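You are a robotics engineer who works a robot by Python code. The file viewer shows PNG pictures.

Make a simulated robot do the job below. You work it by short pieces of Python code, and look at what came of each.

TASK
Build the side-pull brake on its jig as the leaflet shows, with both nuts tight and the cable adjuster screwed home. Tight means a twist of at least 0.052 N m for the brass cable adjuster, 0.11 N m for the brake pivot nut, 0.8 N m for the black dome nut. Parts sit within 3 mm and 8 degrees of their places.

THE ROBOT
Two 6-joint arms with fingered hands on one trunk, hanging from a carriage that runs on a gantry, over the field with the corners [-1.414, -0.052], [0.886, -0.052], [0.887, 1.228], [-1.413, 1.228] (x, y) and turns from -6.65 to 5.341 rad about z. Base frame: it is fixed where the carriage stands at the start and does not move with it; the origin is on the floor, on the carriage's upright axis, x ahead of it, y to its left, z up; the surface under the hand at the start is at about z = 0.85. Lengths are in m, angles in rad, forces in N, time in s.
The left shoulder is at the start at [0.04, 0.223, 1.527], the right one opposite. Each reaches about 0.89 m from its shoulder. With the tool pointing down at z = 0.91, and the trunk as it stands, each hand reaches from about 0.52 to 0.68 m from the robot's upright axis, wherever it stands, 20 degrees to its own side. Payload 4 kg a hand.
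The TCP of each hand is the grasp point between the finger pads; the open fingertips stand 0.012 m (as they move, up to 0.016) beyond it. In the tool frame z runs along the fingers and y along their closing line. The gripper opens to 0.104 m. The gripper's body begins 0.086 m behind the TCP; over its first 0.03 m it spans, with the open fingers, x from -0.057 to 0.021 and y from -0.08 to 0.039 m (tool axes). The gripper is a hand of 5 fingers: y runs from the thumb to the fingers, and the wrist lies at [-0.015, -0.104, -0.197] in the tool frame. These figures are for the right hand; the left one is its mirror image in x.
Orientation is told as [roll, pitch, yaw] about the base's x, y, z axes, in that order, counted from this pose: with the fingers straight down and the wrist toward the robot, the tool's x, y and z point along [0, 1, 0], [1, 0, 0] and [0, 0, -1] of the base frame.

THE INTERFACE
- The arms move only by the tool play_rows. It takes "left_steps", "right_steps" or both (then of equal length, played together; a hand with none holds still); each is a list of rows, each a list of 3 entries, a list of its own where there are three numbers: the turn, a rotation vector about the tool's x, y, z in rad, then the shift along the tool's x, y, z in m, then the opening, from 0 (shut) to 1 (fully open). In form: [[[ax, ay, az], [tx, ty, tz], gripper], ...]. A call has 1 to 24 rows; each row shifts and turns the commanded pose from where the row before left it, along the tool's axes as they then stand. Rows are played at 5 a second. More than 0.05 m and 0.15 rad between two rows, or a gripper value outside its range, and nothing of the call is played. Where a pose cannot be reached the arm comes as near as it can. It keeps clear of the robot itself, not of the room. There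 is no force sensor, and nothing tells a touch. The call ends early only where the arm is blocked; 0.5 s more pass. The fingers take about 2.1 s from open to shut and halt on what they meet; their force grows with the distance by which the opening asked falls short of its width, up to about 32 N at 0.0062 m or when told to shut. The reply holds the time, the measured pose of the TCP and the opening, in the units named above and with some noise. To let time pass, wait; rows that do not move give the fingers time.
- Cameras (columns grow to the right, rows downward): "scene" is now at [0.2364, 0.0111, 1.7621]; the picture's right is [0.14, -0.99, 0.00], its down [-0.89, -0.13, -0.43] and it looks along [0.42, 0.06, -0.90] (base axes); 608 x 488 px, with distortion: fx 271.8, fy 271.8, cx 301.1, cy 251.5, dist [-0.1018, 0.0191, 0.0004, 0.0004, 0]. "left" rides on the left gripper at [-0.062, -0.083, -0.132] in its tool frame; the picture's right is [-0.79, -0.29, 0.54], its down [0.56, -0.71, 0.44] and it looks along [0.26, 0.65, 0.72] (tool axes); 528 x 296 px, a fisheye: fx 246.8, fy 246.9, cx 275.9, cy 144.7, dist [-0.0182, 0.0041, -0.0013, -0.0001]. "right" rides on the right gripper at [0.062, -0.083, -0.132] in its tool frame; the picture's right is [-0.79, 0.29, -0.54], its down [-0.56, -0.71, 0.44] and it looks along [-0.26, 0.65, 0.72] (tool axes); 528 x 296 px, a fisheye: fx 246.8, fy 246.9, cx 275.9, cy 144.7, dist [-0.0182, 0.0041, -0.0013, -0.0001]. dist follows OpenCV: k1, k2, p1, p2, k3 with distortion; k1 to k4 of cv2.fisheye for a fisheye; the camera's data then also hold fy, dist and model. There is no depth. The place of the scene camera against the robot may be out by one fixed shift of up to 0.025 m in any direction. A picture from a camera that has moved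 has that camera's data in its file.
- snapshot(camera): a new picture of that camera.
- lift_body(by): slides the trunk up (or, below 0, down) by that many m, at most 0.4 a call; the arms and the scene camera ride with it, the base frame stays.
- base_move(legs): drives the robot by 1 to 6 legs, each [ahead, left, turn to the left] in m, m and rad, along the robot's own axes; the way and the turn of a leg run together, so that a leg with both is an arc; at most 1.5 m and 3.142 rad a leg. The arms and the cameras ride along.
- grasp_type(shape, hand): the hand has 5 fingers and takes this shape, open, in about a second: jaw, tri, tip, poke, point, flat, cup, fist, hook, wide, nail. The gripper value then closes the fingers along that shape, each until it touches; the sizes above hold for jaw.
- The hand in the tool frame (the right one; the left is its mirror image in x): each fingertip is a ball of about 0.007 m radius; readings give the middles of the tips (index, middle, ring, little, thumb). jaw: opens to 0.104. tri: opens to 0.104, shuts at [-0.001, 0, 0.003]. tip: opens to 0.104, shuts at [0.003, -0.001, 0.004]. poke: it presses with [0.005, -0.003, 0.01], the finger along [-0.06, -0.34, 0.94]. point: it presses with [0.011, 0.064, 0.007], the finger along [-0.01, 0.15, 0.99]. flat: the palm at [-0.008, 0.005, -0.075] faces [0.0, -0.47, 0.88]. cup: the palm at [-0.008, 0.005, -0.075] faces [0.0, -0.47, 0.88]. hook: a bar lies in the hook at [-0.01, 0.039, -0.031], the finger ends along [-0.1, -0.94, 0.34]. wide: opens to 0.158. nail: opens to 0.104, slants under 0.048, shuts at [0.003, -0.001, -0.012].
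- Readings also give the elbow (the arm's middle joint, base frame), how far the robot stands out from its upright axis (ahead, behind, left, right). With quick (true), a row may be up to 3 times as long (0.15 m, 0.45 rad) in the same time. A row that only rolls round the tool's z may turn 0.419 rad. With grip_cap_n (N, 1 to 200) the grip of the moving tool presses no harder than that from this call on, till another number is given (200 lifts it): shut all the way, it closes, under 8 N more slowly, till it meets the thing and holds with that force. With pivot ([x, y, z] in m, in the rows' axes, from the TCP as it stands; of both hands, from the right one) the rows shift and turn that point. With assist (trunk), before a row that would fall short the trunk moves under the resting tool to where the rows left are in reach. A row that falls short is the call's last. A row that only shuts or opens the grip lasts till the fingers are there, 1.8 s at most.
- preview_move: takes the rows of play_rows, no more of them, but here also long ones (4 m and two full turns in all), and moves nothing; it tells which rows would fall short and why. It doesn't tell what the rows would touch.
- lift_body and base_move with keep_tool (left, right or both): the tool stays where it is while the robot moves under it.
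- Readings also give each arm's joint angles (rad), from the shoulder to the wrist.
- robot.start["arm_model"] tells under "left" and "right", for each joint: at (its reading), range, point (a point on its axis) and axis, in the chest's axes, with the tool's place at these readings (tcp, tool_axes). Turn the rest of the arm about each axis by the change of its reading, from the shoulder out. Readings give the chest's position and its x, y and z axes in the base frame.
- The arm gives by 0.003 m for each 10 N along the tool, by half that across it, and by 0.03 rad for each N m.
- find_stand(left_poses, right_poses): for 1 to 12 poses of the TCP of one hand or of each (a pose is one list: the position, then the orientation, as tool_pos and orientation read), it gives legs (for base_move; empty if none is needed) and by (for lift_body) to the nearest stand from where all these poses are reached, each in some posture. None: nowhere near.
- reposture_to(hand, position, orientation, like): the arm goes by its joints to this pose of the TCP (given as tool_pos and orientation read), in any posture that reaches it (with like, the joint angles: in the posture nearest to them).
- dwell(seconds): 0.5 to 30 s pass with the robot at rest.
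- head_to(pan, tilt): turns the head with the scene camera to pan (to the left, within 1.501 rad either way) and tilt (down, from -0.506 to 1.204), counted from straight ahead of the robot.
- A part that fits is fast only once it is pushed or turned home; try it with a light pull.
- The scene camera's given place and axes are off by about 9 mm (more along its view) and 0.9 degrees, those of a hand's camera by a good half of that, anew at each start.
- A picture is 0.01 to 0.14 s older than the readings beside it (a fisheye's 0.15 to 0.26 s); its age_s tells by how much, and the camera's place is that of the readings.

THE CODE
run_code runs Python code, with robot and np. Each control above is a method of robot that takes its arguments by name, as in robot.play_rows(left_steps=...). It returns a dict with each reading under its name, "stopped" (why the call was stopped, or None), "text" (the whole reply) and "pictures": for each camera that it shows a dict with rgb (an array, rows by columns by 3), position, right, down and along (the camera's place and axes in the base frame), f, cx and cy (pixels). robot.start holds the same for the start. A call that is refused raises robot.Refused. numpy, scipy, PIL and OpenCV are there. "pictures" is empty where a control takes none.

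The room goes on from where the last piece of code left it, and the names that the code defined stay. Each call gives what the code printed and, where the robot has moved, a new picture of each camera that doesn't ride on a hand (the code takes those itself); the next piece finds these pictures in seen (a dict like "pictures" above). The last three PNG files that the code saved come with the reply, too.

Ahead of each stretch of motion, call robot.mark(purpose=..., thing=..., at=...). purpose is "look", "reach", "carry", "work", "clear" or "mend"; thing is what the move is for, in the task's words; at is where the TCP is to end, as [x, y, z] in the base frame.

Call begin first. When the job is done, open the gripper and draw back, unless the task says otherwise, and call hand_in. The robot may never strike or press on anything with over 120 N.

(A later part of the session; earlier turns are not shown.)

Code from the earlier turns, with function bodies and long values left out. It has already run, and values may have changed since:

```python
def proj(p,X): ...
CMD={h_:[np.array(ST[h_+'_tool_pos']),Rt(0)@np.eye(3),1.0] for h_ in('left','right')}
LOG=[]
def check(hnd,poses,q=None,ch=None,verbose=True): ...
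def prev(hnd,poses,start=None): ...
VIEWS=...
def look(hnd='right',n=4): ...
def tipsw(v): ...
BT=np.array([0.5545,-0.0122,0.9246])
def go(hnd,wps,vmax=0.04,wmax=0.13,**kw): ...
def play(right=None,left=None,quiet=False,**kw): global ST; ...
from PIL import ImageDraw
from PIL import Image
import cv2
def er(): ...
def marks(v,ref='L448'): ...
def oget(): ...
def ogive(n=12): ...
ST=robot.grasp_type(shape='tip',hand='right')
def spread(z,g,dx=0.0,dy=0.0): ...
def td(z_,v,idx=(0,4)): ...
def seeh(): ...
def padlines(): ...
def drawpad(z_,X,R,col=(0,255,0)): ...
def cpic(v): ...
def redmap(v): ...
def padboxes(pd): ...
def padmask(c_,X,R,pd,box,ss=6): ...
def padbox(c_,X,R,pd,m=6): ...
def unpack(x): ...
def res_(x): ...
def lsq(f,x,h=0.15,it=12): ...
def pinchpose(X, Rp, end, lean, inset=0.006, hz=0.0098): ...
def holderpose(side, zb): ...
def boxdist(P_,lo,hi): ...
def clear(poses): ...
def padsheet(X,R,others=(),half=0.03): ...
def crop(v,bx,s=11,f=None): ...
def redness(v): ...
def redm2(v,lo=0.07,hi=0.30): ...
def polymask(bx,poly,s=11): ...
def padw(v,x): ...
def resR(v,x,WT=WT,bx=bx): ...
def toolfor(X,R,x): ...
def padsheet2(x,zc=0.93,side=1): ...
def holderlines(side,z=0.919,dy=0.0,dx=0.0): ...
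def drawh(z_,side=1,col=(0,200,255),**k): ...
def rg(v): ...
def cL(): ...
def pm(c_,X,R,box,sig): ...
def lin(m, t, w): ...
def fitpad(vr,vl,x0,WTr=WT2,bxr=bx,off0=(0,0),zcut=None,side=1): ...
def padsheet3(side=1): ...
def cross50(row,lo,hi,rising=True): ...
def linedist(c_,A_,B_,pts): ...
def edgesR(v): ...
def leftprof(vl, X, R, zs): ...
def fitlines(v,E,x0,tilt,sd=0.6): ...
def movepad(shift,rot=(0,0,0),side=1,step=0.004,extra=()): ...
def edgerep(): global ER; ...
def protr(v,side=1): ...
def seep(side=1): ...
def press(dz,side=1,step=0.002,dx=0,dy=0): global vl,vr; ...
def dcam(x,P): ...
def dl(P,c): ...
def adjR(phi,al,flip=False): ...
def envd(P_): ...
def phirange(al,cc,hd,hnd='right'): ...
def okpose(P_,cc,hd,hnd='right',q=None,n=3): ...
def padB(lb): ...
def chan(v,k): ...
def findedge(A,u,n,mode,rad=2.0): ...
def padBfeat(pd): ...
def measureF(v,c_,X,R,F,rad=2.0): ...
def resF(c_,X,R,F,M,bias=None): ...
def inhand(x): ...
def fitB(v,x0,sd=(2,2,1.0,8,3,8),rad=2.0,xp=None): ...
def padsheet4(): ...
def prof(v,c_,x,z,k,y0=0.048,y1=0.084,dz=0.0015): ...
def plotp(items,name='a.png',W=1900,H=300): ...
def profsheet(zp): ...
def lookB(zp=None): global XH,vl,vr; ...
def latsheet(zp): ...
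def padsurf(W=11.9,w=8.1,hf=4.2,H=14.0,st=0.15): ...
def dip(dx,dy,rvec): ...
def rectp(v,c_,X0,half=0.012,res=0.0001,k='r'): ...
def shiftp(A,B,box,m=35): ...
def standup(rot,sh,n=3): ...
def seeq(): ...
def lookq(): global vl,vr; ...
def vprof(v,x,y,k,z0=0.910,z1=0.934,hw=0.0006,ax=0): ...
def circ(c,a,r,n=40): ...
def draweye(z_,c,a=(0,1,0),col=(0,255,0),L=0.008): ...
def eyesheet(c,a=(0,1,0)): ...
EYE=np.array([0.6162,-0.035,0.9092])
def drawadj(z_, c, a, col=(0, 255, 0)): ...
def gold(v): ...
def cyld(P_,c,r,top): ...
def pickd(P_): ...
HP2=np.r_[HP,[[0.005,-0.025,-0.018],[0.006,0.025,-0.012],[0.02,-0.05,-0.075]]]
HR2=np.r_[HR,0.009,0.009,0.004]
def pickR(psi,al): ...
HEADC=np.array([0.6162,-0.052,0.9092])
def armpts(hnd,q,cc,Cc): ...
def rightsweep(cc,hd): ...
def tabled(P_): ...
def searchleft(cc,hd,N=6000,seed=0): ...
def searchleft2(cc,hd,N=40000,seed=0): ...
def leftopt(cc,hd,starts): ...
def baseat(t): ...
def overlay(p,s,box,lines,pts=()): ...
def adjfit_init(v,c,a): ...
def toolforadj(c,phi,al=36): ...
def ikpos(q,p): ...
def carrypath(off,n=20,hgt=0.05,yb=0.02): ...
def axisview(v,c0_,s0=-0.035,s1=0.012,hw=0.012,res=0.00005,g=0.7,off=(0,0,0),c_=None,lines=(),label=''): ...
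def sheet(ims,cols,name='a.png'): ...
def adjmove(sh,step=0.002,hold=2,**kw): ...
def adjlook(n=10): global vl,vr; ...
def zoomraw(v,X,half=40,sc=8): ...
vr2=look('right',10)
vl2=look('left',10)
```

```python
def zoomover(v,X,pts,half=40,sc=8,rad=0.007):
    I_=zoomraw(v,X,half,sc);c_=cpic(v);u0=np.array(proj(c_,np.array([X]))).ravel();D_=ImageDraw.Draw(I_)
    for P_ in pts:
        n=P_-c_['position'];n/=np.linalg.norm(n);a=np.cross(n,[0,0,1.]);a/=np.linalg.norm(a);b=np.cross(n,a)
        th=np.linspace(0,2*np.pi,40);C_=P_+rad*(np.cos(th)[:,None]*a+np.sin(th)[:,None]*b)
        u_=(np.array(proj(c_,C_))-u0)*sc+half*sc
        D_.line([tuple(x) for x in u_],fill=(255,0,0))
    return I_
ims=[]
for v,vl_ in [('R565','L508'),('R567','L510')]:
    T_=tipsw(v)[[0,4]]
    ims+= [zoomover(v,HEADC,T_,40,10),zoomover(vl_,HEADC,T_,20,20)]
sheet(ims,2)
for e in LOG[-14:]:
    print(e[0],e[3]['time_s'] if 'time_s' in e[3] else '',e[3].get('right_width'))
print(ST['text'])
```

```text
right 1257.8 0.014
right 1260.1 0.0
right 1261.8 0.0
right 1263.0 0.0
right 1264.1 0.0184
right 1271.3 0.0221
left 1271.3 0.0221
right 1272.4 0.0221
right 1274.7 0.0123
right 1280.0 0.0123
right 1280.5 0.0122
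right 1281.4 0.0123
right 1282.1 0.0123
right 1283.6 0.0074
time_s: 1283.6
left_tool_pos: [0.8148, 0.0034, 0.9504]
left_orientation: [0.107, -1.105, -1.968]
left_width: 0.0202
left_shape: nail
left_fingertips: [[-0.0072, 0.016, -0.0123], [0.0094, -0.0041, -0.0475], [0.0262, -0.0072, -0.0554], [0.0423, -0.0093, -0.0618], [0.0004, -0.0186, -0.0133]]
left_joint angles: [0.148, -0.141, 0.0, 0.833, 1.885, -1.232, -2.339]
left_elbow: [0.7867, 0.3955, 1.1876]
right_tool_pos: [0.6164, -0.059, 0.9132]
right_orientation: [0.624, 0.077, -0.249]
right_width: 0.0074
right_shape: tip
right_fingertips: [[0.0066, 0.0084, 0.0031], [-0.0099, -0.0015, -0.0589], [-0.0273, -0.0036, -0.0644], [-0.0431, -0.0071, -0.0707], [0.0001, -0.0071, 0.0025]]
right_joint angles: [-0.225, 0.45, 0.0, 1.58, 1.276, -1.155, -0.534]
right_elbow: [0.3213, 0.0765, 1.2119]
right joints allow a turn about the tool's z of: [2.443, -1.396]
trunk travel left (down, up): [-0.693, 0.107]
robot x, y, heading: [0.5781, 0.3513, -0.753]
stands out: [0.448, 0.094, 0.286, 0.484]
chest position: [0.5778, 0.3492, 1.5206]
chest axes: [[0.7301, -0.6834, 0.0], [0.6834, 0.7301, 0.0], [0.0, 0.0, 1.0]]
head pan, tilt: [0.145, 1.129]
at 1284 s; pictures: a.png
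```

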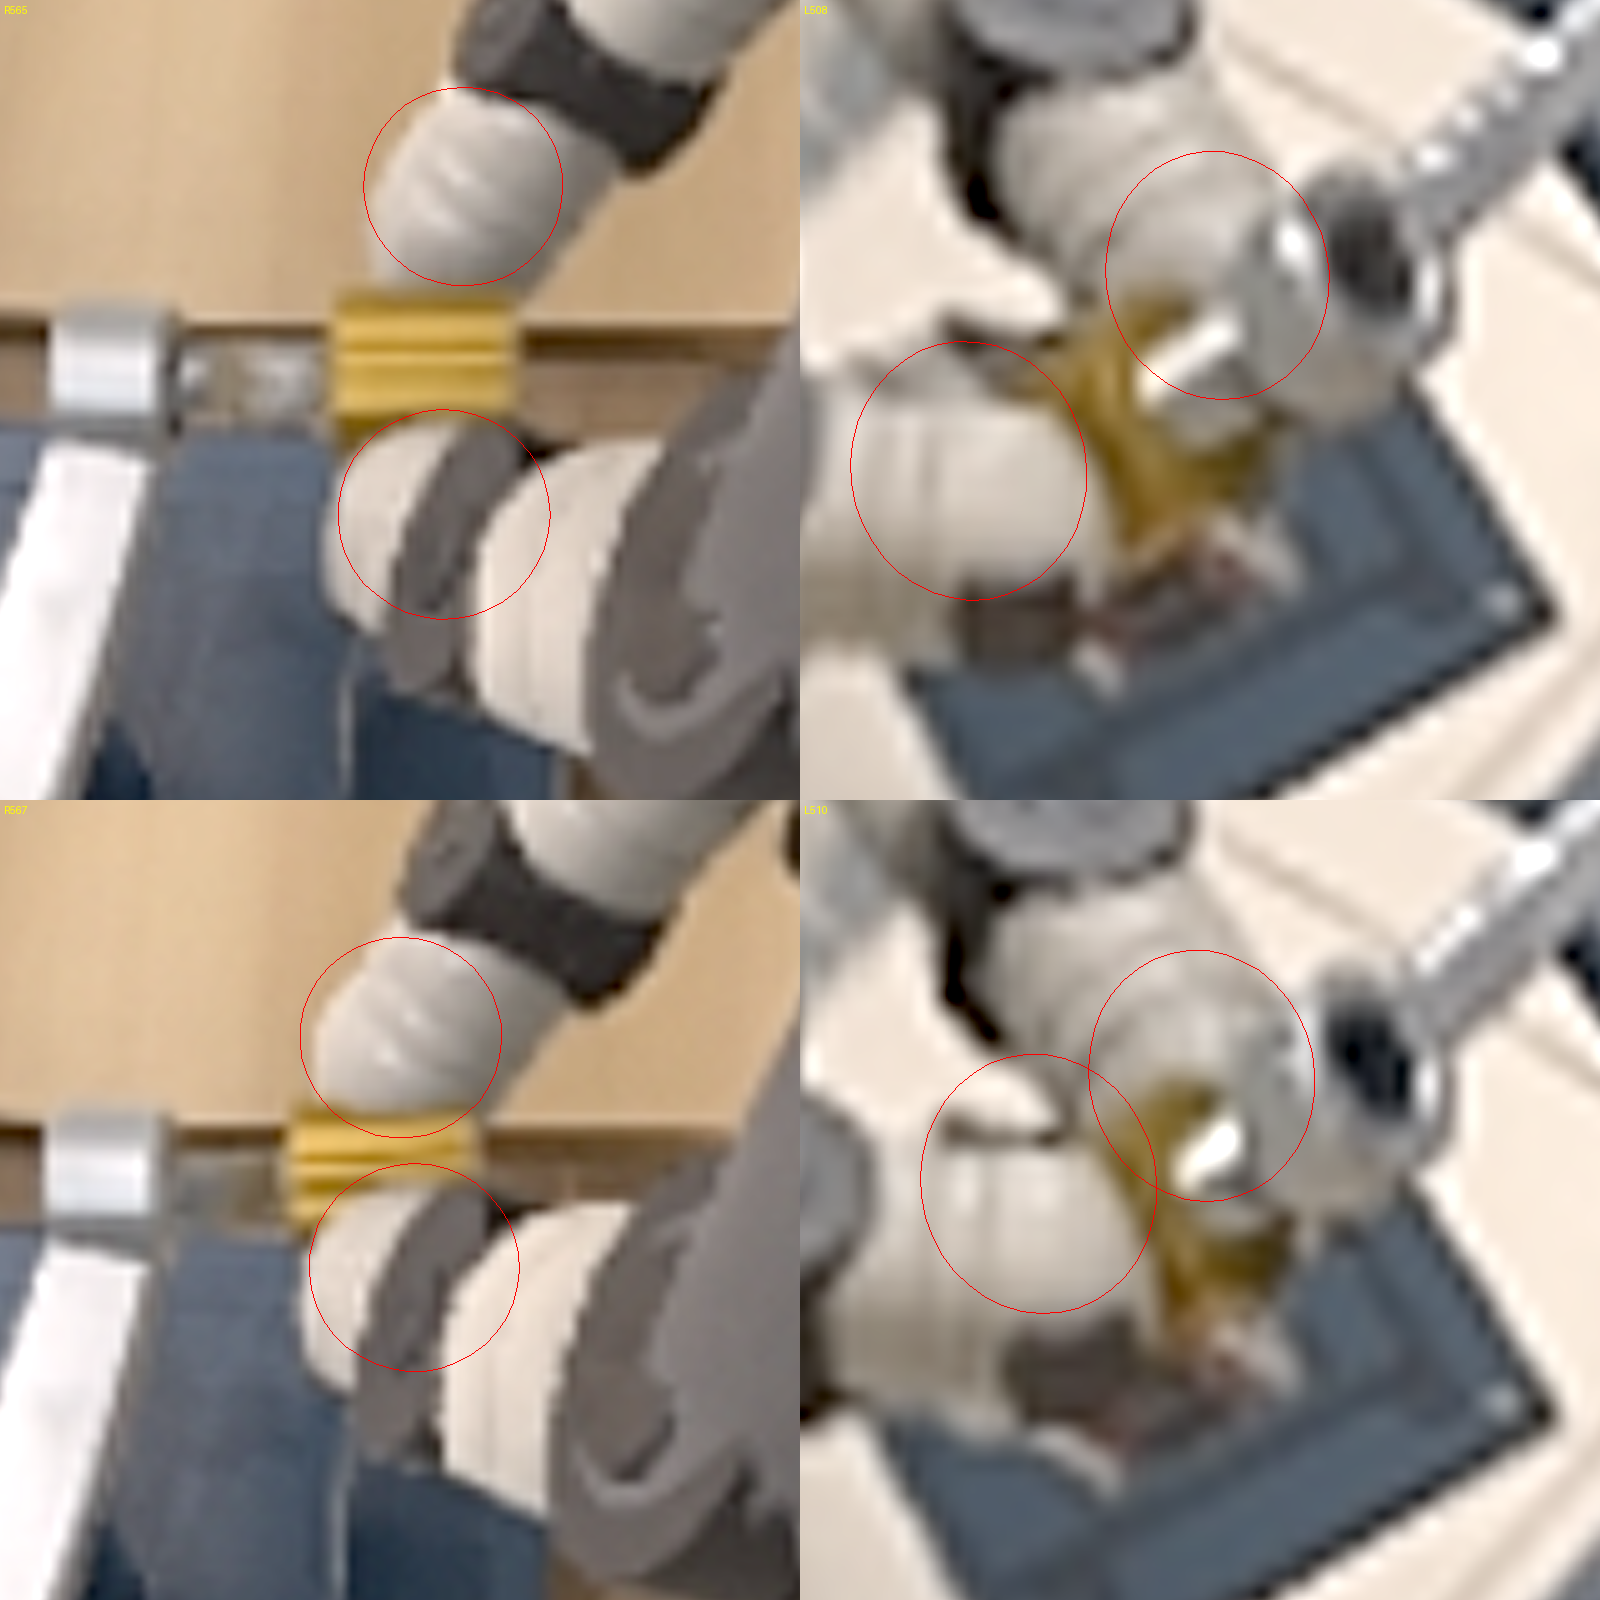

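```python
adjmove([0,2.5,0.2],step=0.0012,grip_cap_n=6)
adjlook()
```

```text
R568 [] delta [0. 0. 0. 0. 0. 0.] tool-cmd [5.3 3.  6.3] [-4.6 -6.2  5.7]
0.0071 [[0.0066, 0.0084, 0.0031], [0.0001, -0.0071, 0.0025]] [6.  0.8 4.6]
at 1285 s; pictures: scene, a.png
```

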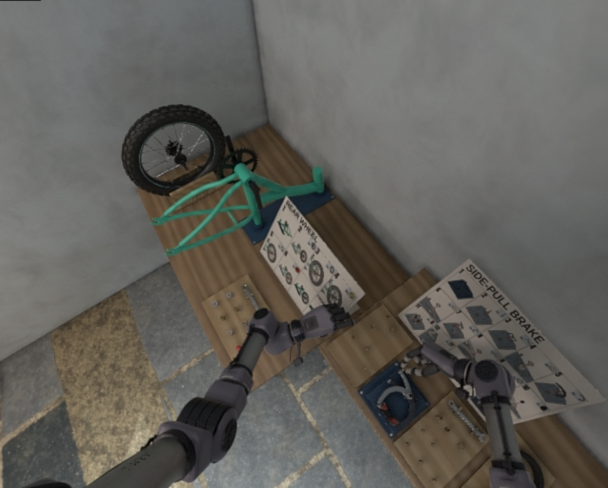

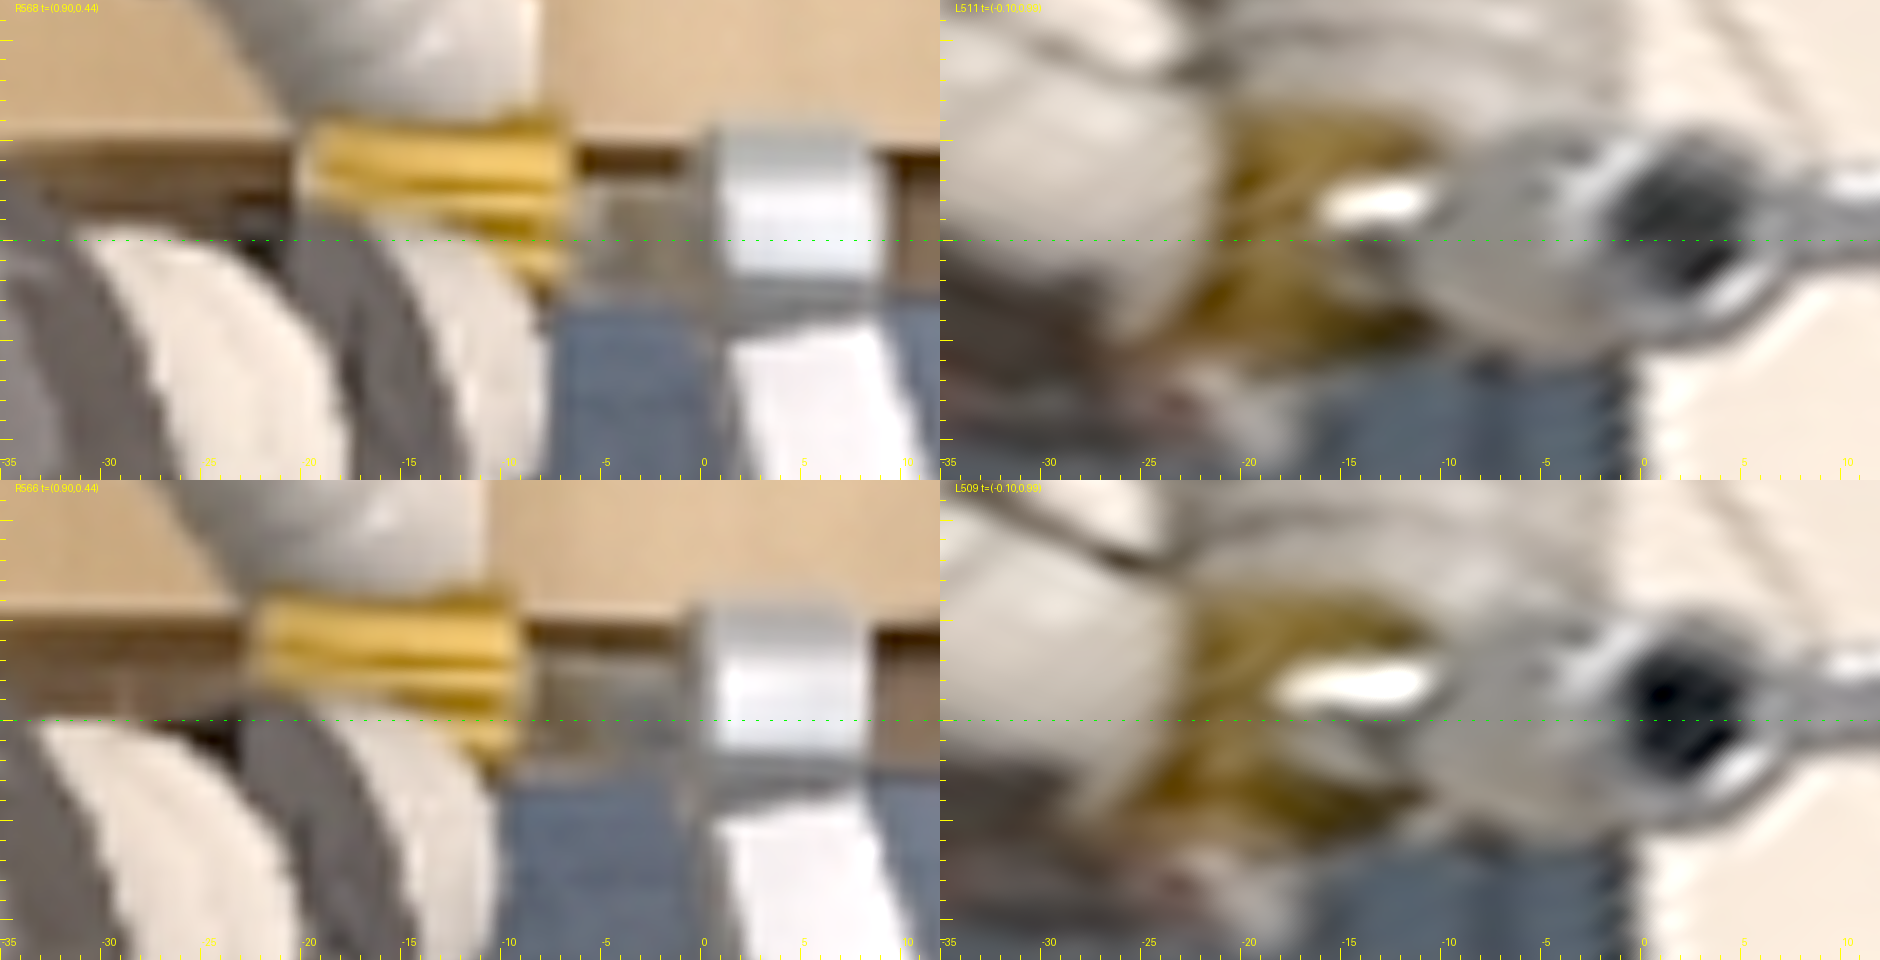

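```python
adjmove([0,2.3,0.0],step=0.0012)
adjlook()
```

```text
R569 [] delta [0. 0. 0. 0. 0. 0.] tool-cmd [5.4 2.6 7.5] [-5.  -7.3  5.8]
0.0071 [[0.0066, 0.0084, 0.0031], [-0.0001, -0.0076, 0.0017]] [6.2 1.1 6.8]
at 1286 s; pictures: scene, a.png
```

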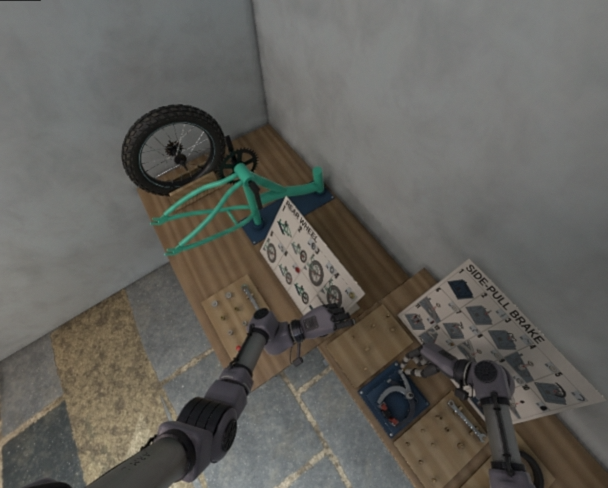

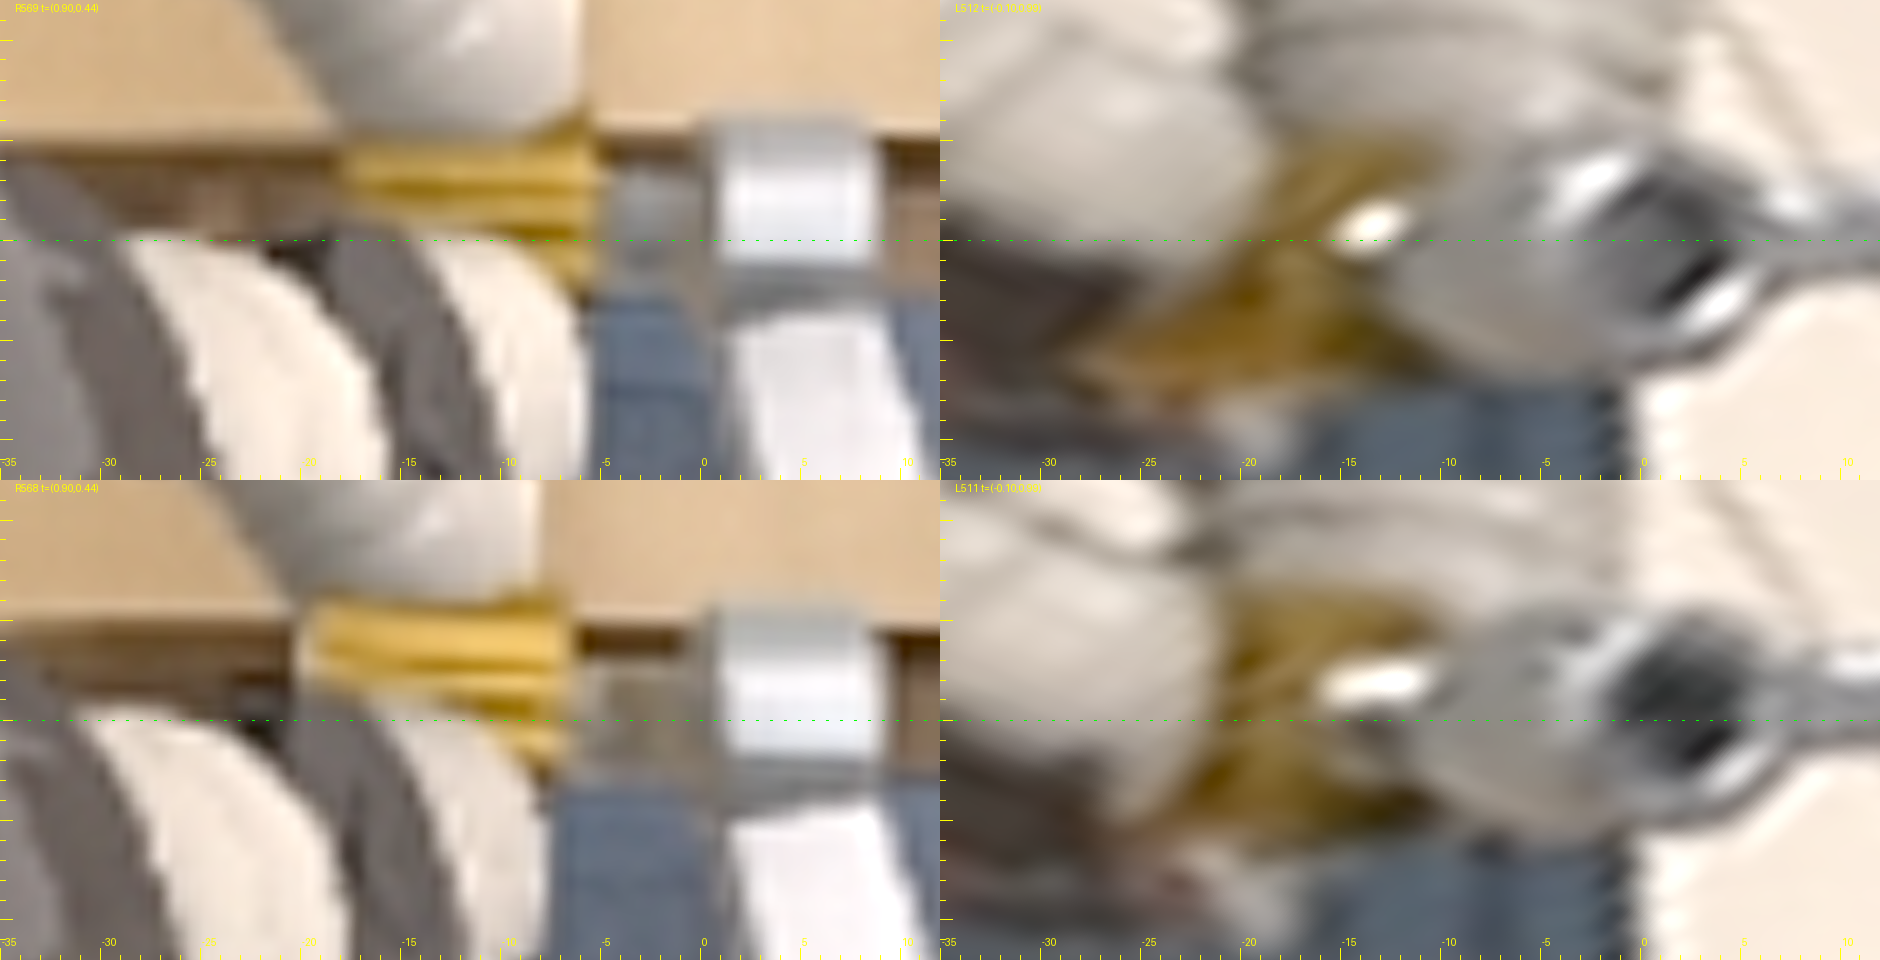

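```python
robot.mark(purpose='work',thing='brass cable adjuster',at=[0.616,-0.05,0.909])
go('right',[(None,None,0.22),(None,None,None),(None,None,None)],quiet=True,grip_cap_n=6)
adjlook()
```

```text
R570 [] delta [0. 0. 0. 0. 0. 0.] tool-cmd [6.5 2.9 7.2] [-5.7 -5.9  4.4]
0.026 [[0.0072, 0.0186, 0.0035], [-0.0001, -0.0194, 0.0029]] [6.3 1.3 5.5]
at 1287 s; pictures: scene, a.png
```

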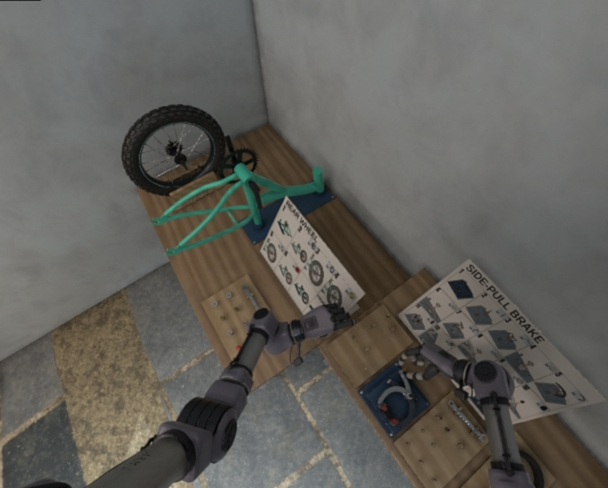

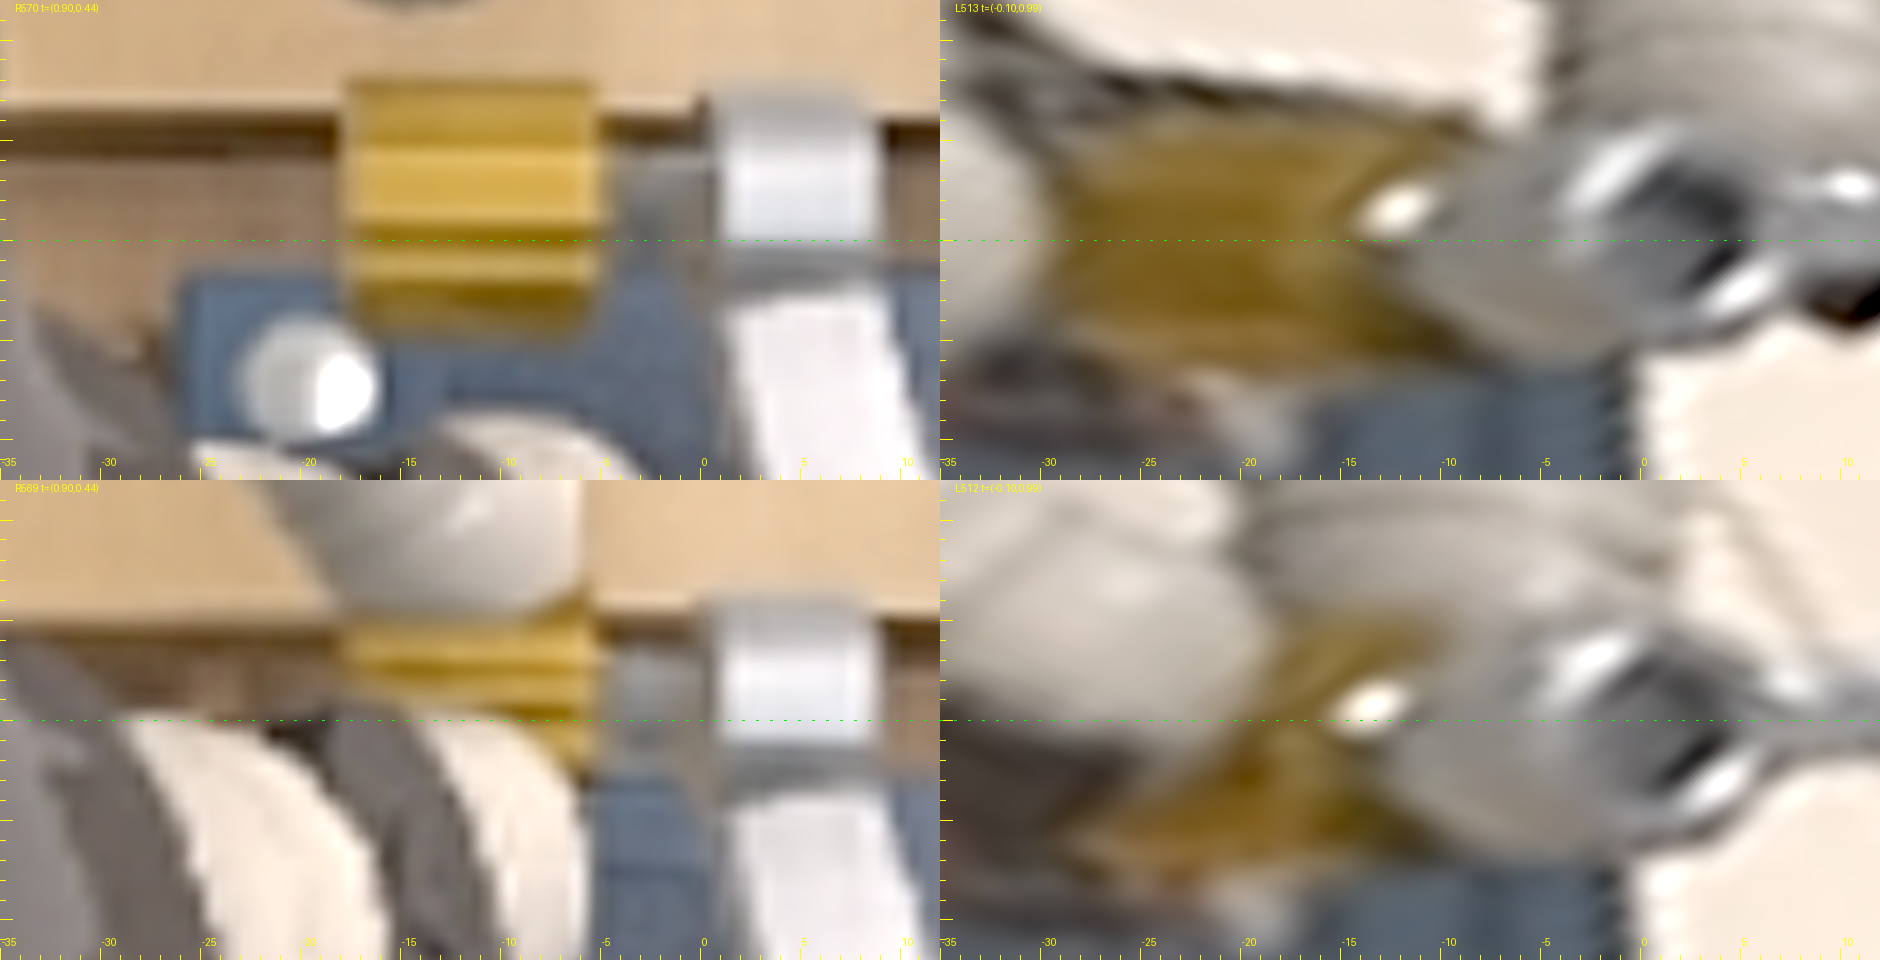

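```python
PC2=np.array([0.0034,0.0,0.003])
BADJ=np.array([6.3,-1.8,3.2])*1e-3
print('tips mid true now',CMD['right'][0]+BADJ+CMD['right'][1]@PC2)
for al in (20,25,30,36):
    out=[]
    for phi in (-60,-50,-40,-30,0,40,70,80,90):
        R=adjR(phi,al);p=np.array([0.6162,-0.051,0.9092])-R@PC2
        W_=p+HP2@R.T
        out.append((phi,round(float((envd(W_)-HR2).min())*1000,1)))
    print(al,out)
ims=[zoomover('R570',HEADC,tipsw('R570')[[0,4]],60,7),zoomover('L513',HEADC,tipsw('R570')[[0,4]],35,12)]
sheet(ims,2)
```

```text
tips mid true now [ 0.6171 -0.0524  0.9122]
20 [(-60, -0.9), (-50, 13.2), (-40, 16.1), (-30, 16.2), (0, 17.5), (40, 20.1), (70, 15.0), (80, 11.3), (90, 5.6)]
25 [(-60, -3.8), (-50, 13.6), (-40, 17.9), (-30, 18.0), (0, 17.4), (40, 20.0), (70, 15.0), (80, 11.6), (90, 5.6)]
30 [(-60, -10.9), (-50, 7.2), (-40, 19.4), (-30, 18.9), (0, 17.5), (40, 20.0), (70, 15.1), (80, 11.9), (90, 5.6)]
36 [(-60, -28.3), (-50, -11.0), (-40, 6.2), (-30, 19.1), (0, 17.7), (40, 20.1), (70, 15.1), (80, 12.2), (90, 7.1)]
at 1287 s; pictures: a.png
```

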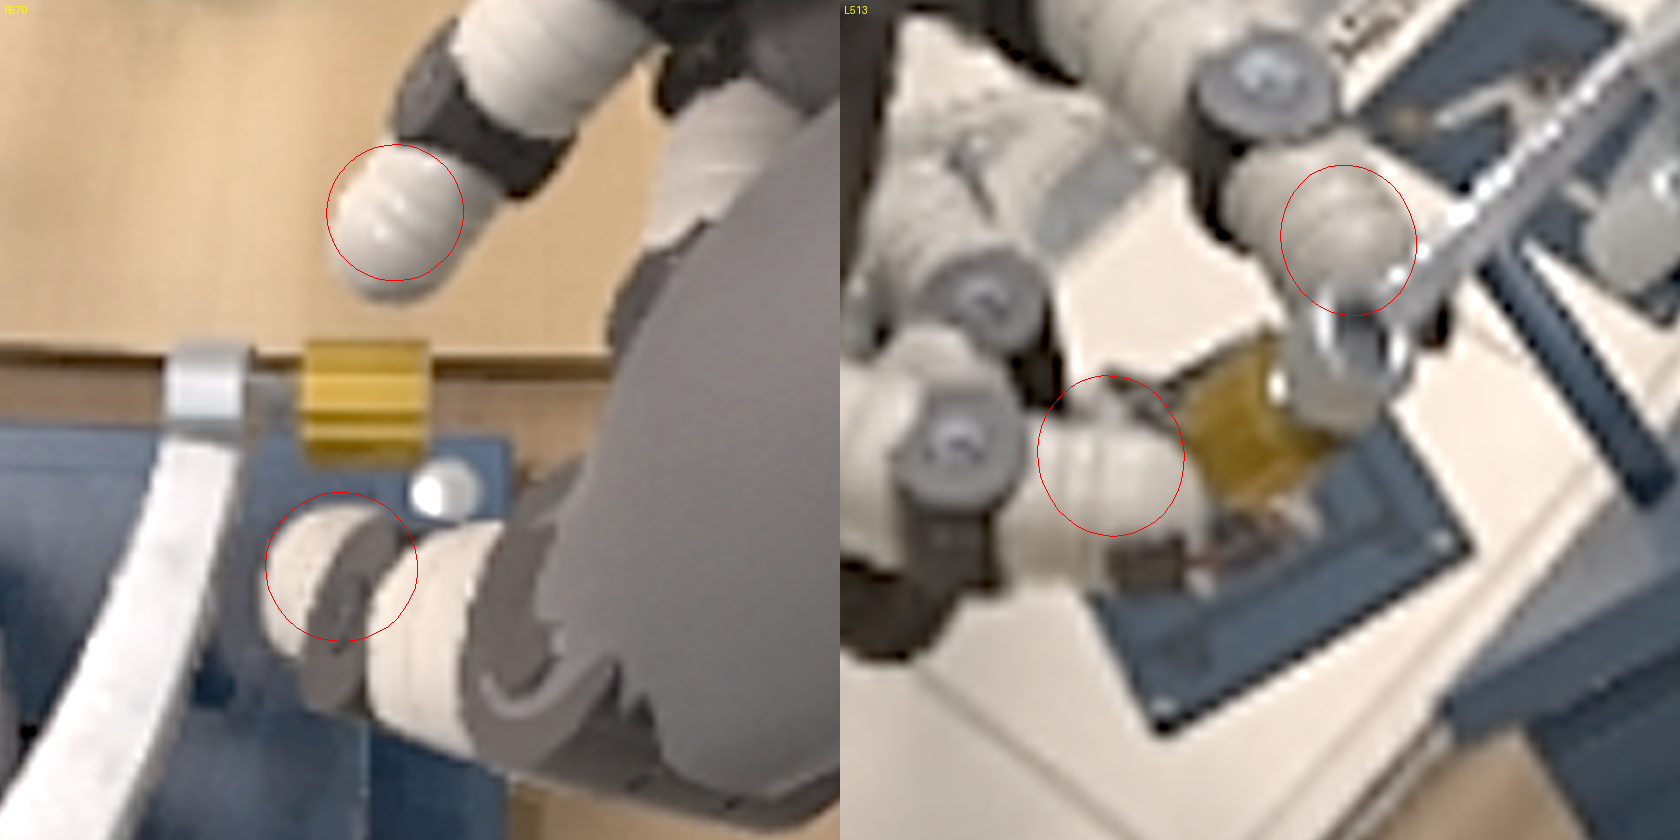

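```python
ALA=27
BT_=[(-40,np.array([6.3,-1.8,3.7])),(0,np.array([6.3,-1.8,3.7])),(75,np.array([6.3,-1.8,3.7]))]
def biasadj(phi):
    xs=[b[0] for b in BT_];return np.array([np.interp(phi,xs,[b[1][k] for b in BT_]) for k in range(3)])*1e-3
def poseadj(phi,yh,al=None):
    R=adjR(phi,ALA if al is None else al);return np.array([0.6162,yh,0.9092])-R@PC2-biasadj(phi),R
def sweepadj(ph0,ph1,y0,y1,g0,g1=None,dphi=7.5):
    n=max(1,int(np.ceil(abs(ph1-ph0)/dphi-1e-6)));out=[];g1=g0 if g1 is None else g1
    for i in range(1,n+1):
        t=i/n;p,R=poseadj(ph0+(ph1-ph0)*t,y0+(y1-y0)*t);out.append((p,R,g0+(g1-g0)*t))
    return out
P_=[]
p0,R0,_=CMD['right'];c0_=p0+BADJ+R0@PC2
for i in range(1,7):
    t=i/6;R=adjR(-40*t,36+(ALA-36)*t);tt=min(1,t*2)
    cc_=c0_-BADJ+((np.array([0.6162,-0.051,0.9092])-biasadj(-40))-(c0_-BADJ))*tt
    P_.append((cc_-R@PC2,R,0.22))
print(check('right',P_));print(prev('right',P_))
play(right=P_+[P_[-1]]*2,quiet=True);PHI=-40
vr=look('right',10);vl=look('left',10)
def adjshow():
    sheet([axisview(vr,EYE,s0=-0.03,s1=0.012,hw=0.02,res=0.0000625,lines=(0,)),zoomover(vr,HEADC,tipsw(vr)[[0,4]],40,8),zoomover(vl,HEADC,tipsw(vr)[[0,4]],32,10)],3)
adjshow();print(tipsw(vr)[[0,4]])
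```

```text
check right n 6 err 0.0000 margin 0.61 jump 0.21 q [-0.15  0.5   0.98  2.25 -1.27 -1.67]
(np.float64(1.4787422779536798e-07), np.float64(0.6075566322174919), np.float64(0.20565043371083258), array([-0.1527,  0.4996,  0.9815,  2.2548, -1.2676, -1.6666]))
every row is in reach
R571 [] delta [0. 0. 0. 0. 0. 0.] tool-cmd [5.4 3.4 7.3] [ -4.2 -11.8   2.4]
[[ 0.6294 -0.0471  0.9255]
 [ 0.6009 -0.0438  0.8995]]
at 1289 s; pictures: scene
```

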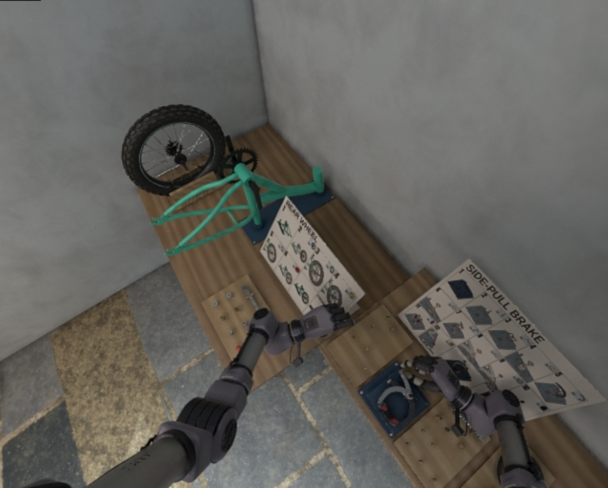

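```python
adjshow()
```

```text
at 1289 s; pictures: none, as the robot has not moved
```

```python
def adjshow():
    sheet([axisview(vr,EYE,s0=-0.027,s1=0.012,hw=0.02,res=0.0000625,lines=(0,)),zoomover(vr,HEADC,tipsw(vr)[[0,4]],40,8),zoomover(vl,HEADC,tipsw(vr)[[0,4]],32,10)],3)
adjshow()
```

```text
at 1289 s; pictures: a.png
```

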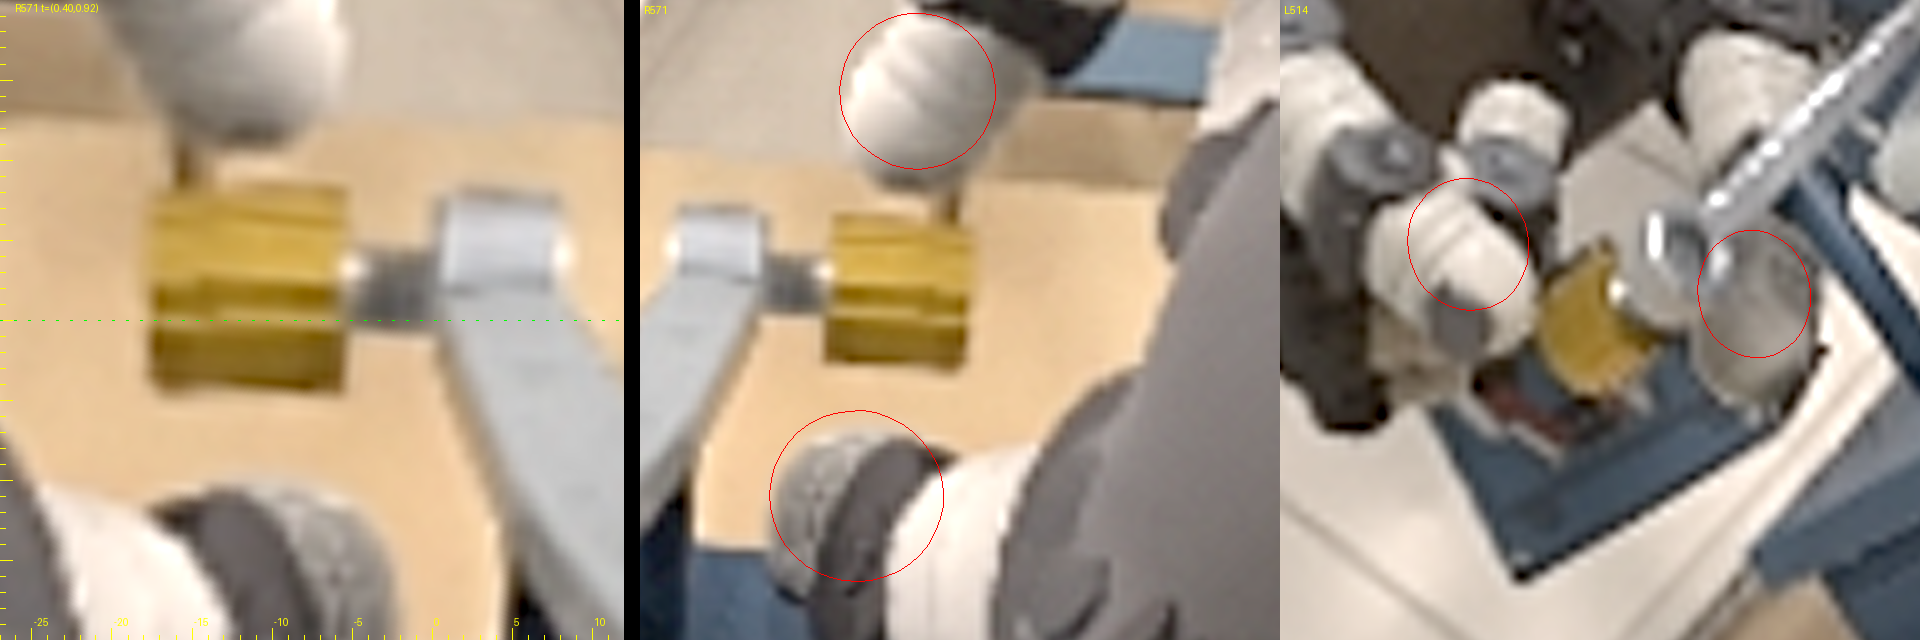

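```python
BT_=[(-40,np.array([3.9,-0.4,2.9])),(0,np.array([4.5,-0.4,3.2])),(75,np.array([4.5,-0.4,3.2]))]
p,R=poseadj(-40,-0.0505)
play(right=[(p,R,0.2),(p,R,0.2),(p,R,0.07),(p,R,0.07),(p,R,0.07)],quiet=True,grip_cap_n=6)
vr=look('right',10);vl=look('left',10);print(ST['right_width'],VIEWS[vr][1]['tips'][[0,4]].tolist())
def adjshow2(ref='L513'):
    A_=[axisview(vr,EYE,s0=-0.027,s1=0.012,hw=0.015,res=0.0000625,lines=(0,)),axisview(vl,EYE,s0=-0.027,s1=0.012,hw=0.015,res=0.0000625,lines=(0,)),axisview(ref,EYE,s0=-0.027,s1=0.012,hw=0.015,res=0.0000625,lines=(0,))]
    B_=[zoomover(vr,HEADC,tipsw(vr)[[0,4]],39,8),zoomover(vl,HEADC,tipsw(vr)[[0,4]],31,10),zoomraw(vl,BT+np.array([0.02,0.02,-0.01]),62,5)]
    sheet(A_+B_,3)
adjshow2()
```

```text
R572 ['scr_bl'] delta [-0.2  0.6 -0.3 -0.3 -0.3 -0.4] tool-cmd [5.5 2.8 5.1] [-3.  -7.9  2.6]
0.0095 [[0.0068, 0.0104, 0.0042], [-0.001, -0.0107, 0.0031]]
at 1291 s; pictures: scene, a.png
```

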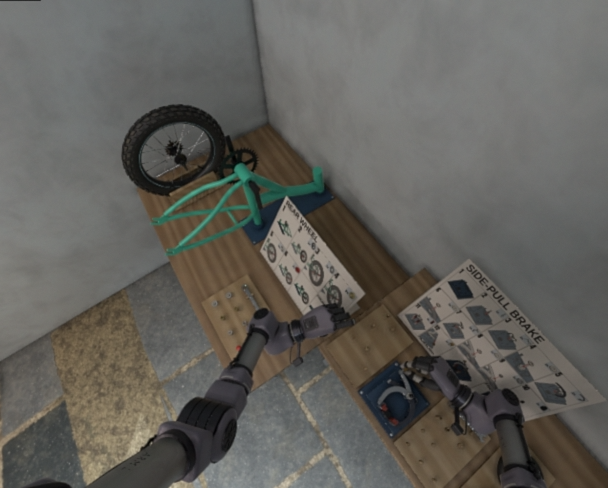

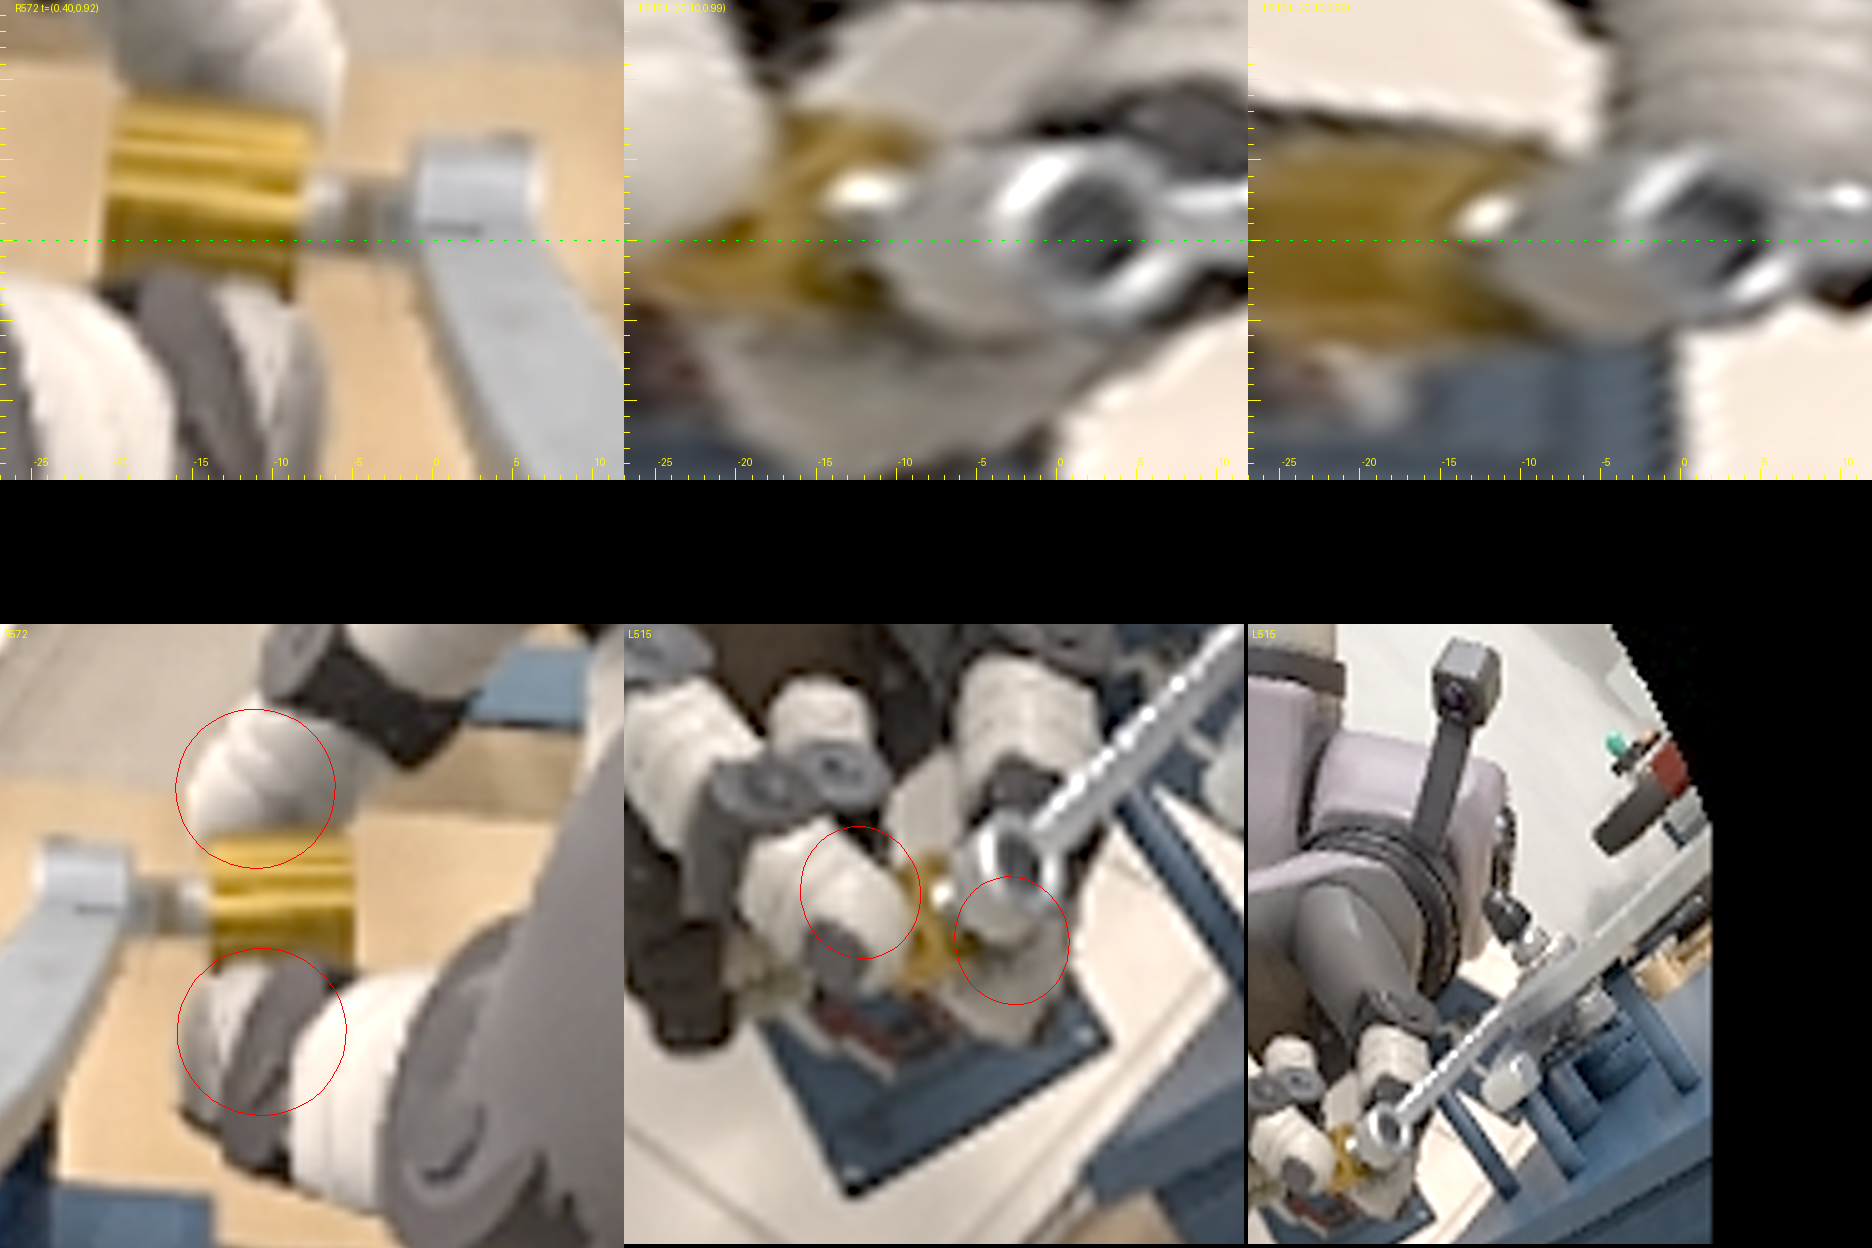

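```python
p,R,g=CMD['right']
p1=p+np.array([0.9,2.2,-1.8])*1e-3
dep=R[:,2].copy();dep[1]=0;dep/=np.linalg.norm(dep);print(dep)
p2=p1-dep*0.004
play(right=[((p+p1)/2,R,g),(p1,R,g),(p1,R,g),(p1,R,0.17),(p2,R,0.17),(p2,R,0.17),(p2,R,0.17)],quiet=True,grip_cap_n=6)
vr=look('right',10);vl=look('left',10);print(ST['right_width'],VIEWS[vr][1]['tips'][[0,4]].tolist())
adjshow2()
```

```text
[ 0.711   0.     -0.7032]
R573 ['scr_bl'] delta [-0.4  1.1 -0.8 -0.5 -0.7 -0.6] tool-cmd [4.2 2.7 6. ] [-3.5 -6.7  2.1]
0.0198 [[0.0071, 0.0157, 0.0037], [0.0, -0.016, 0.0037]]
at 1294 s; pictures: scene, a.png
```

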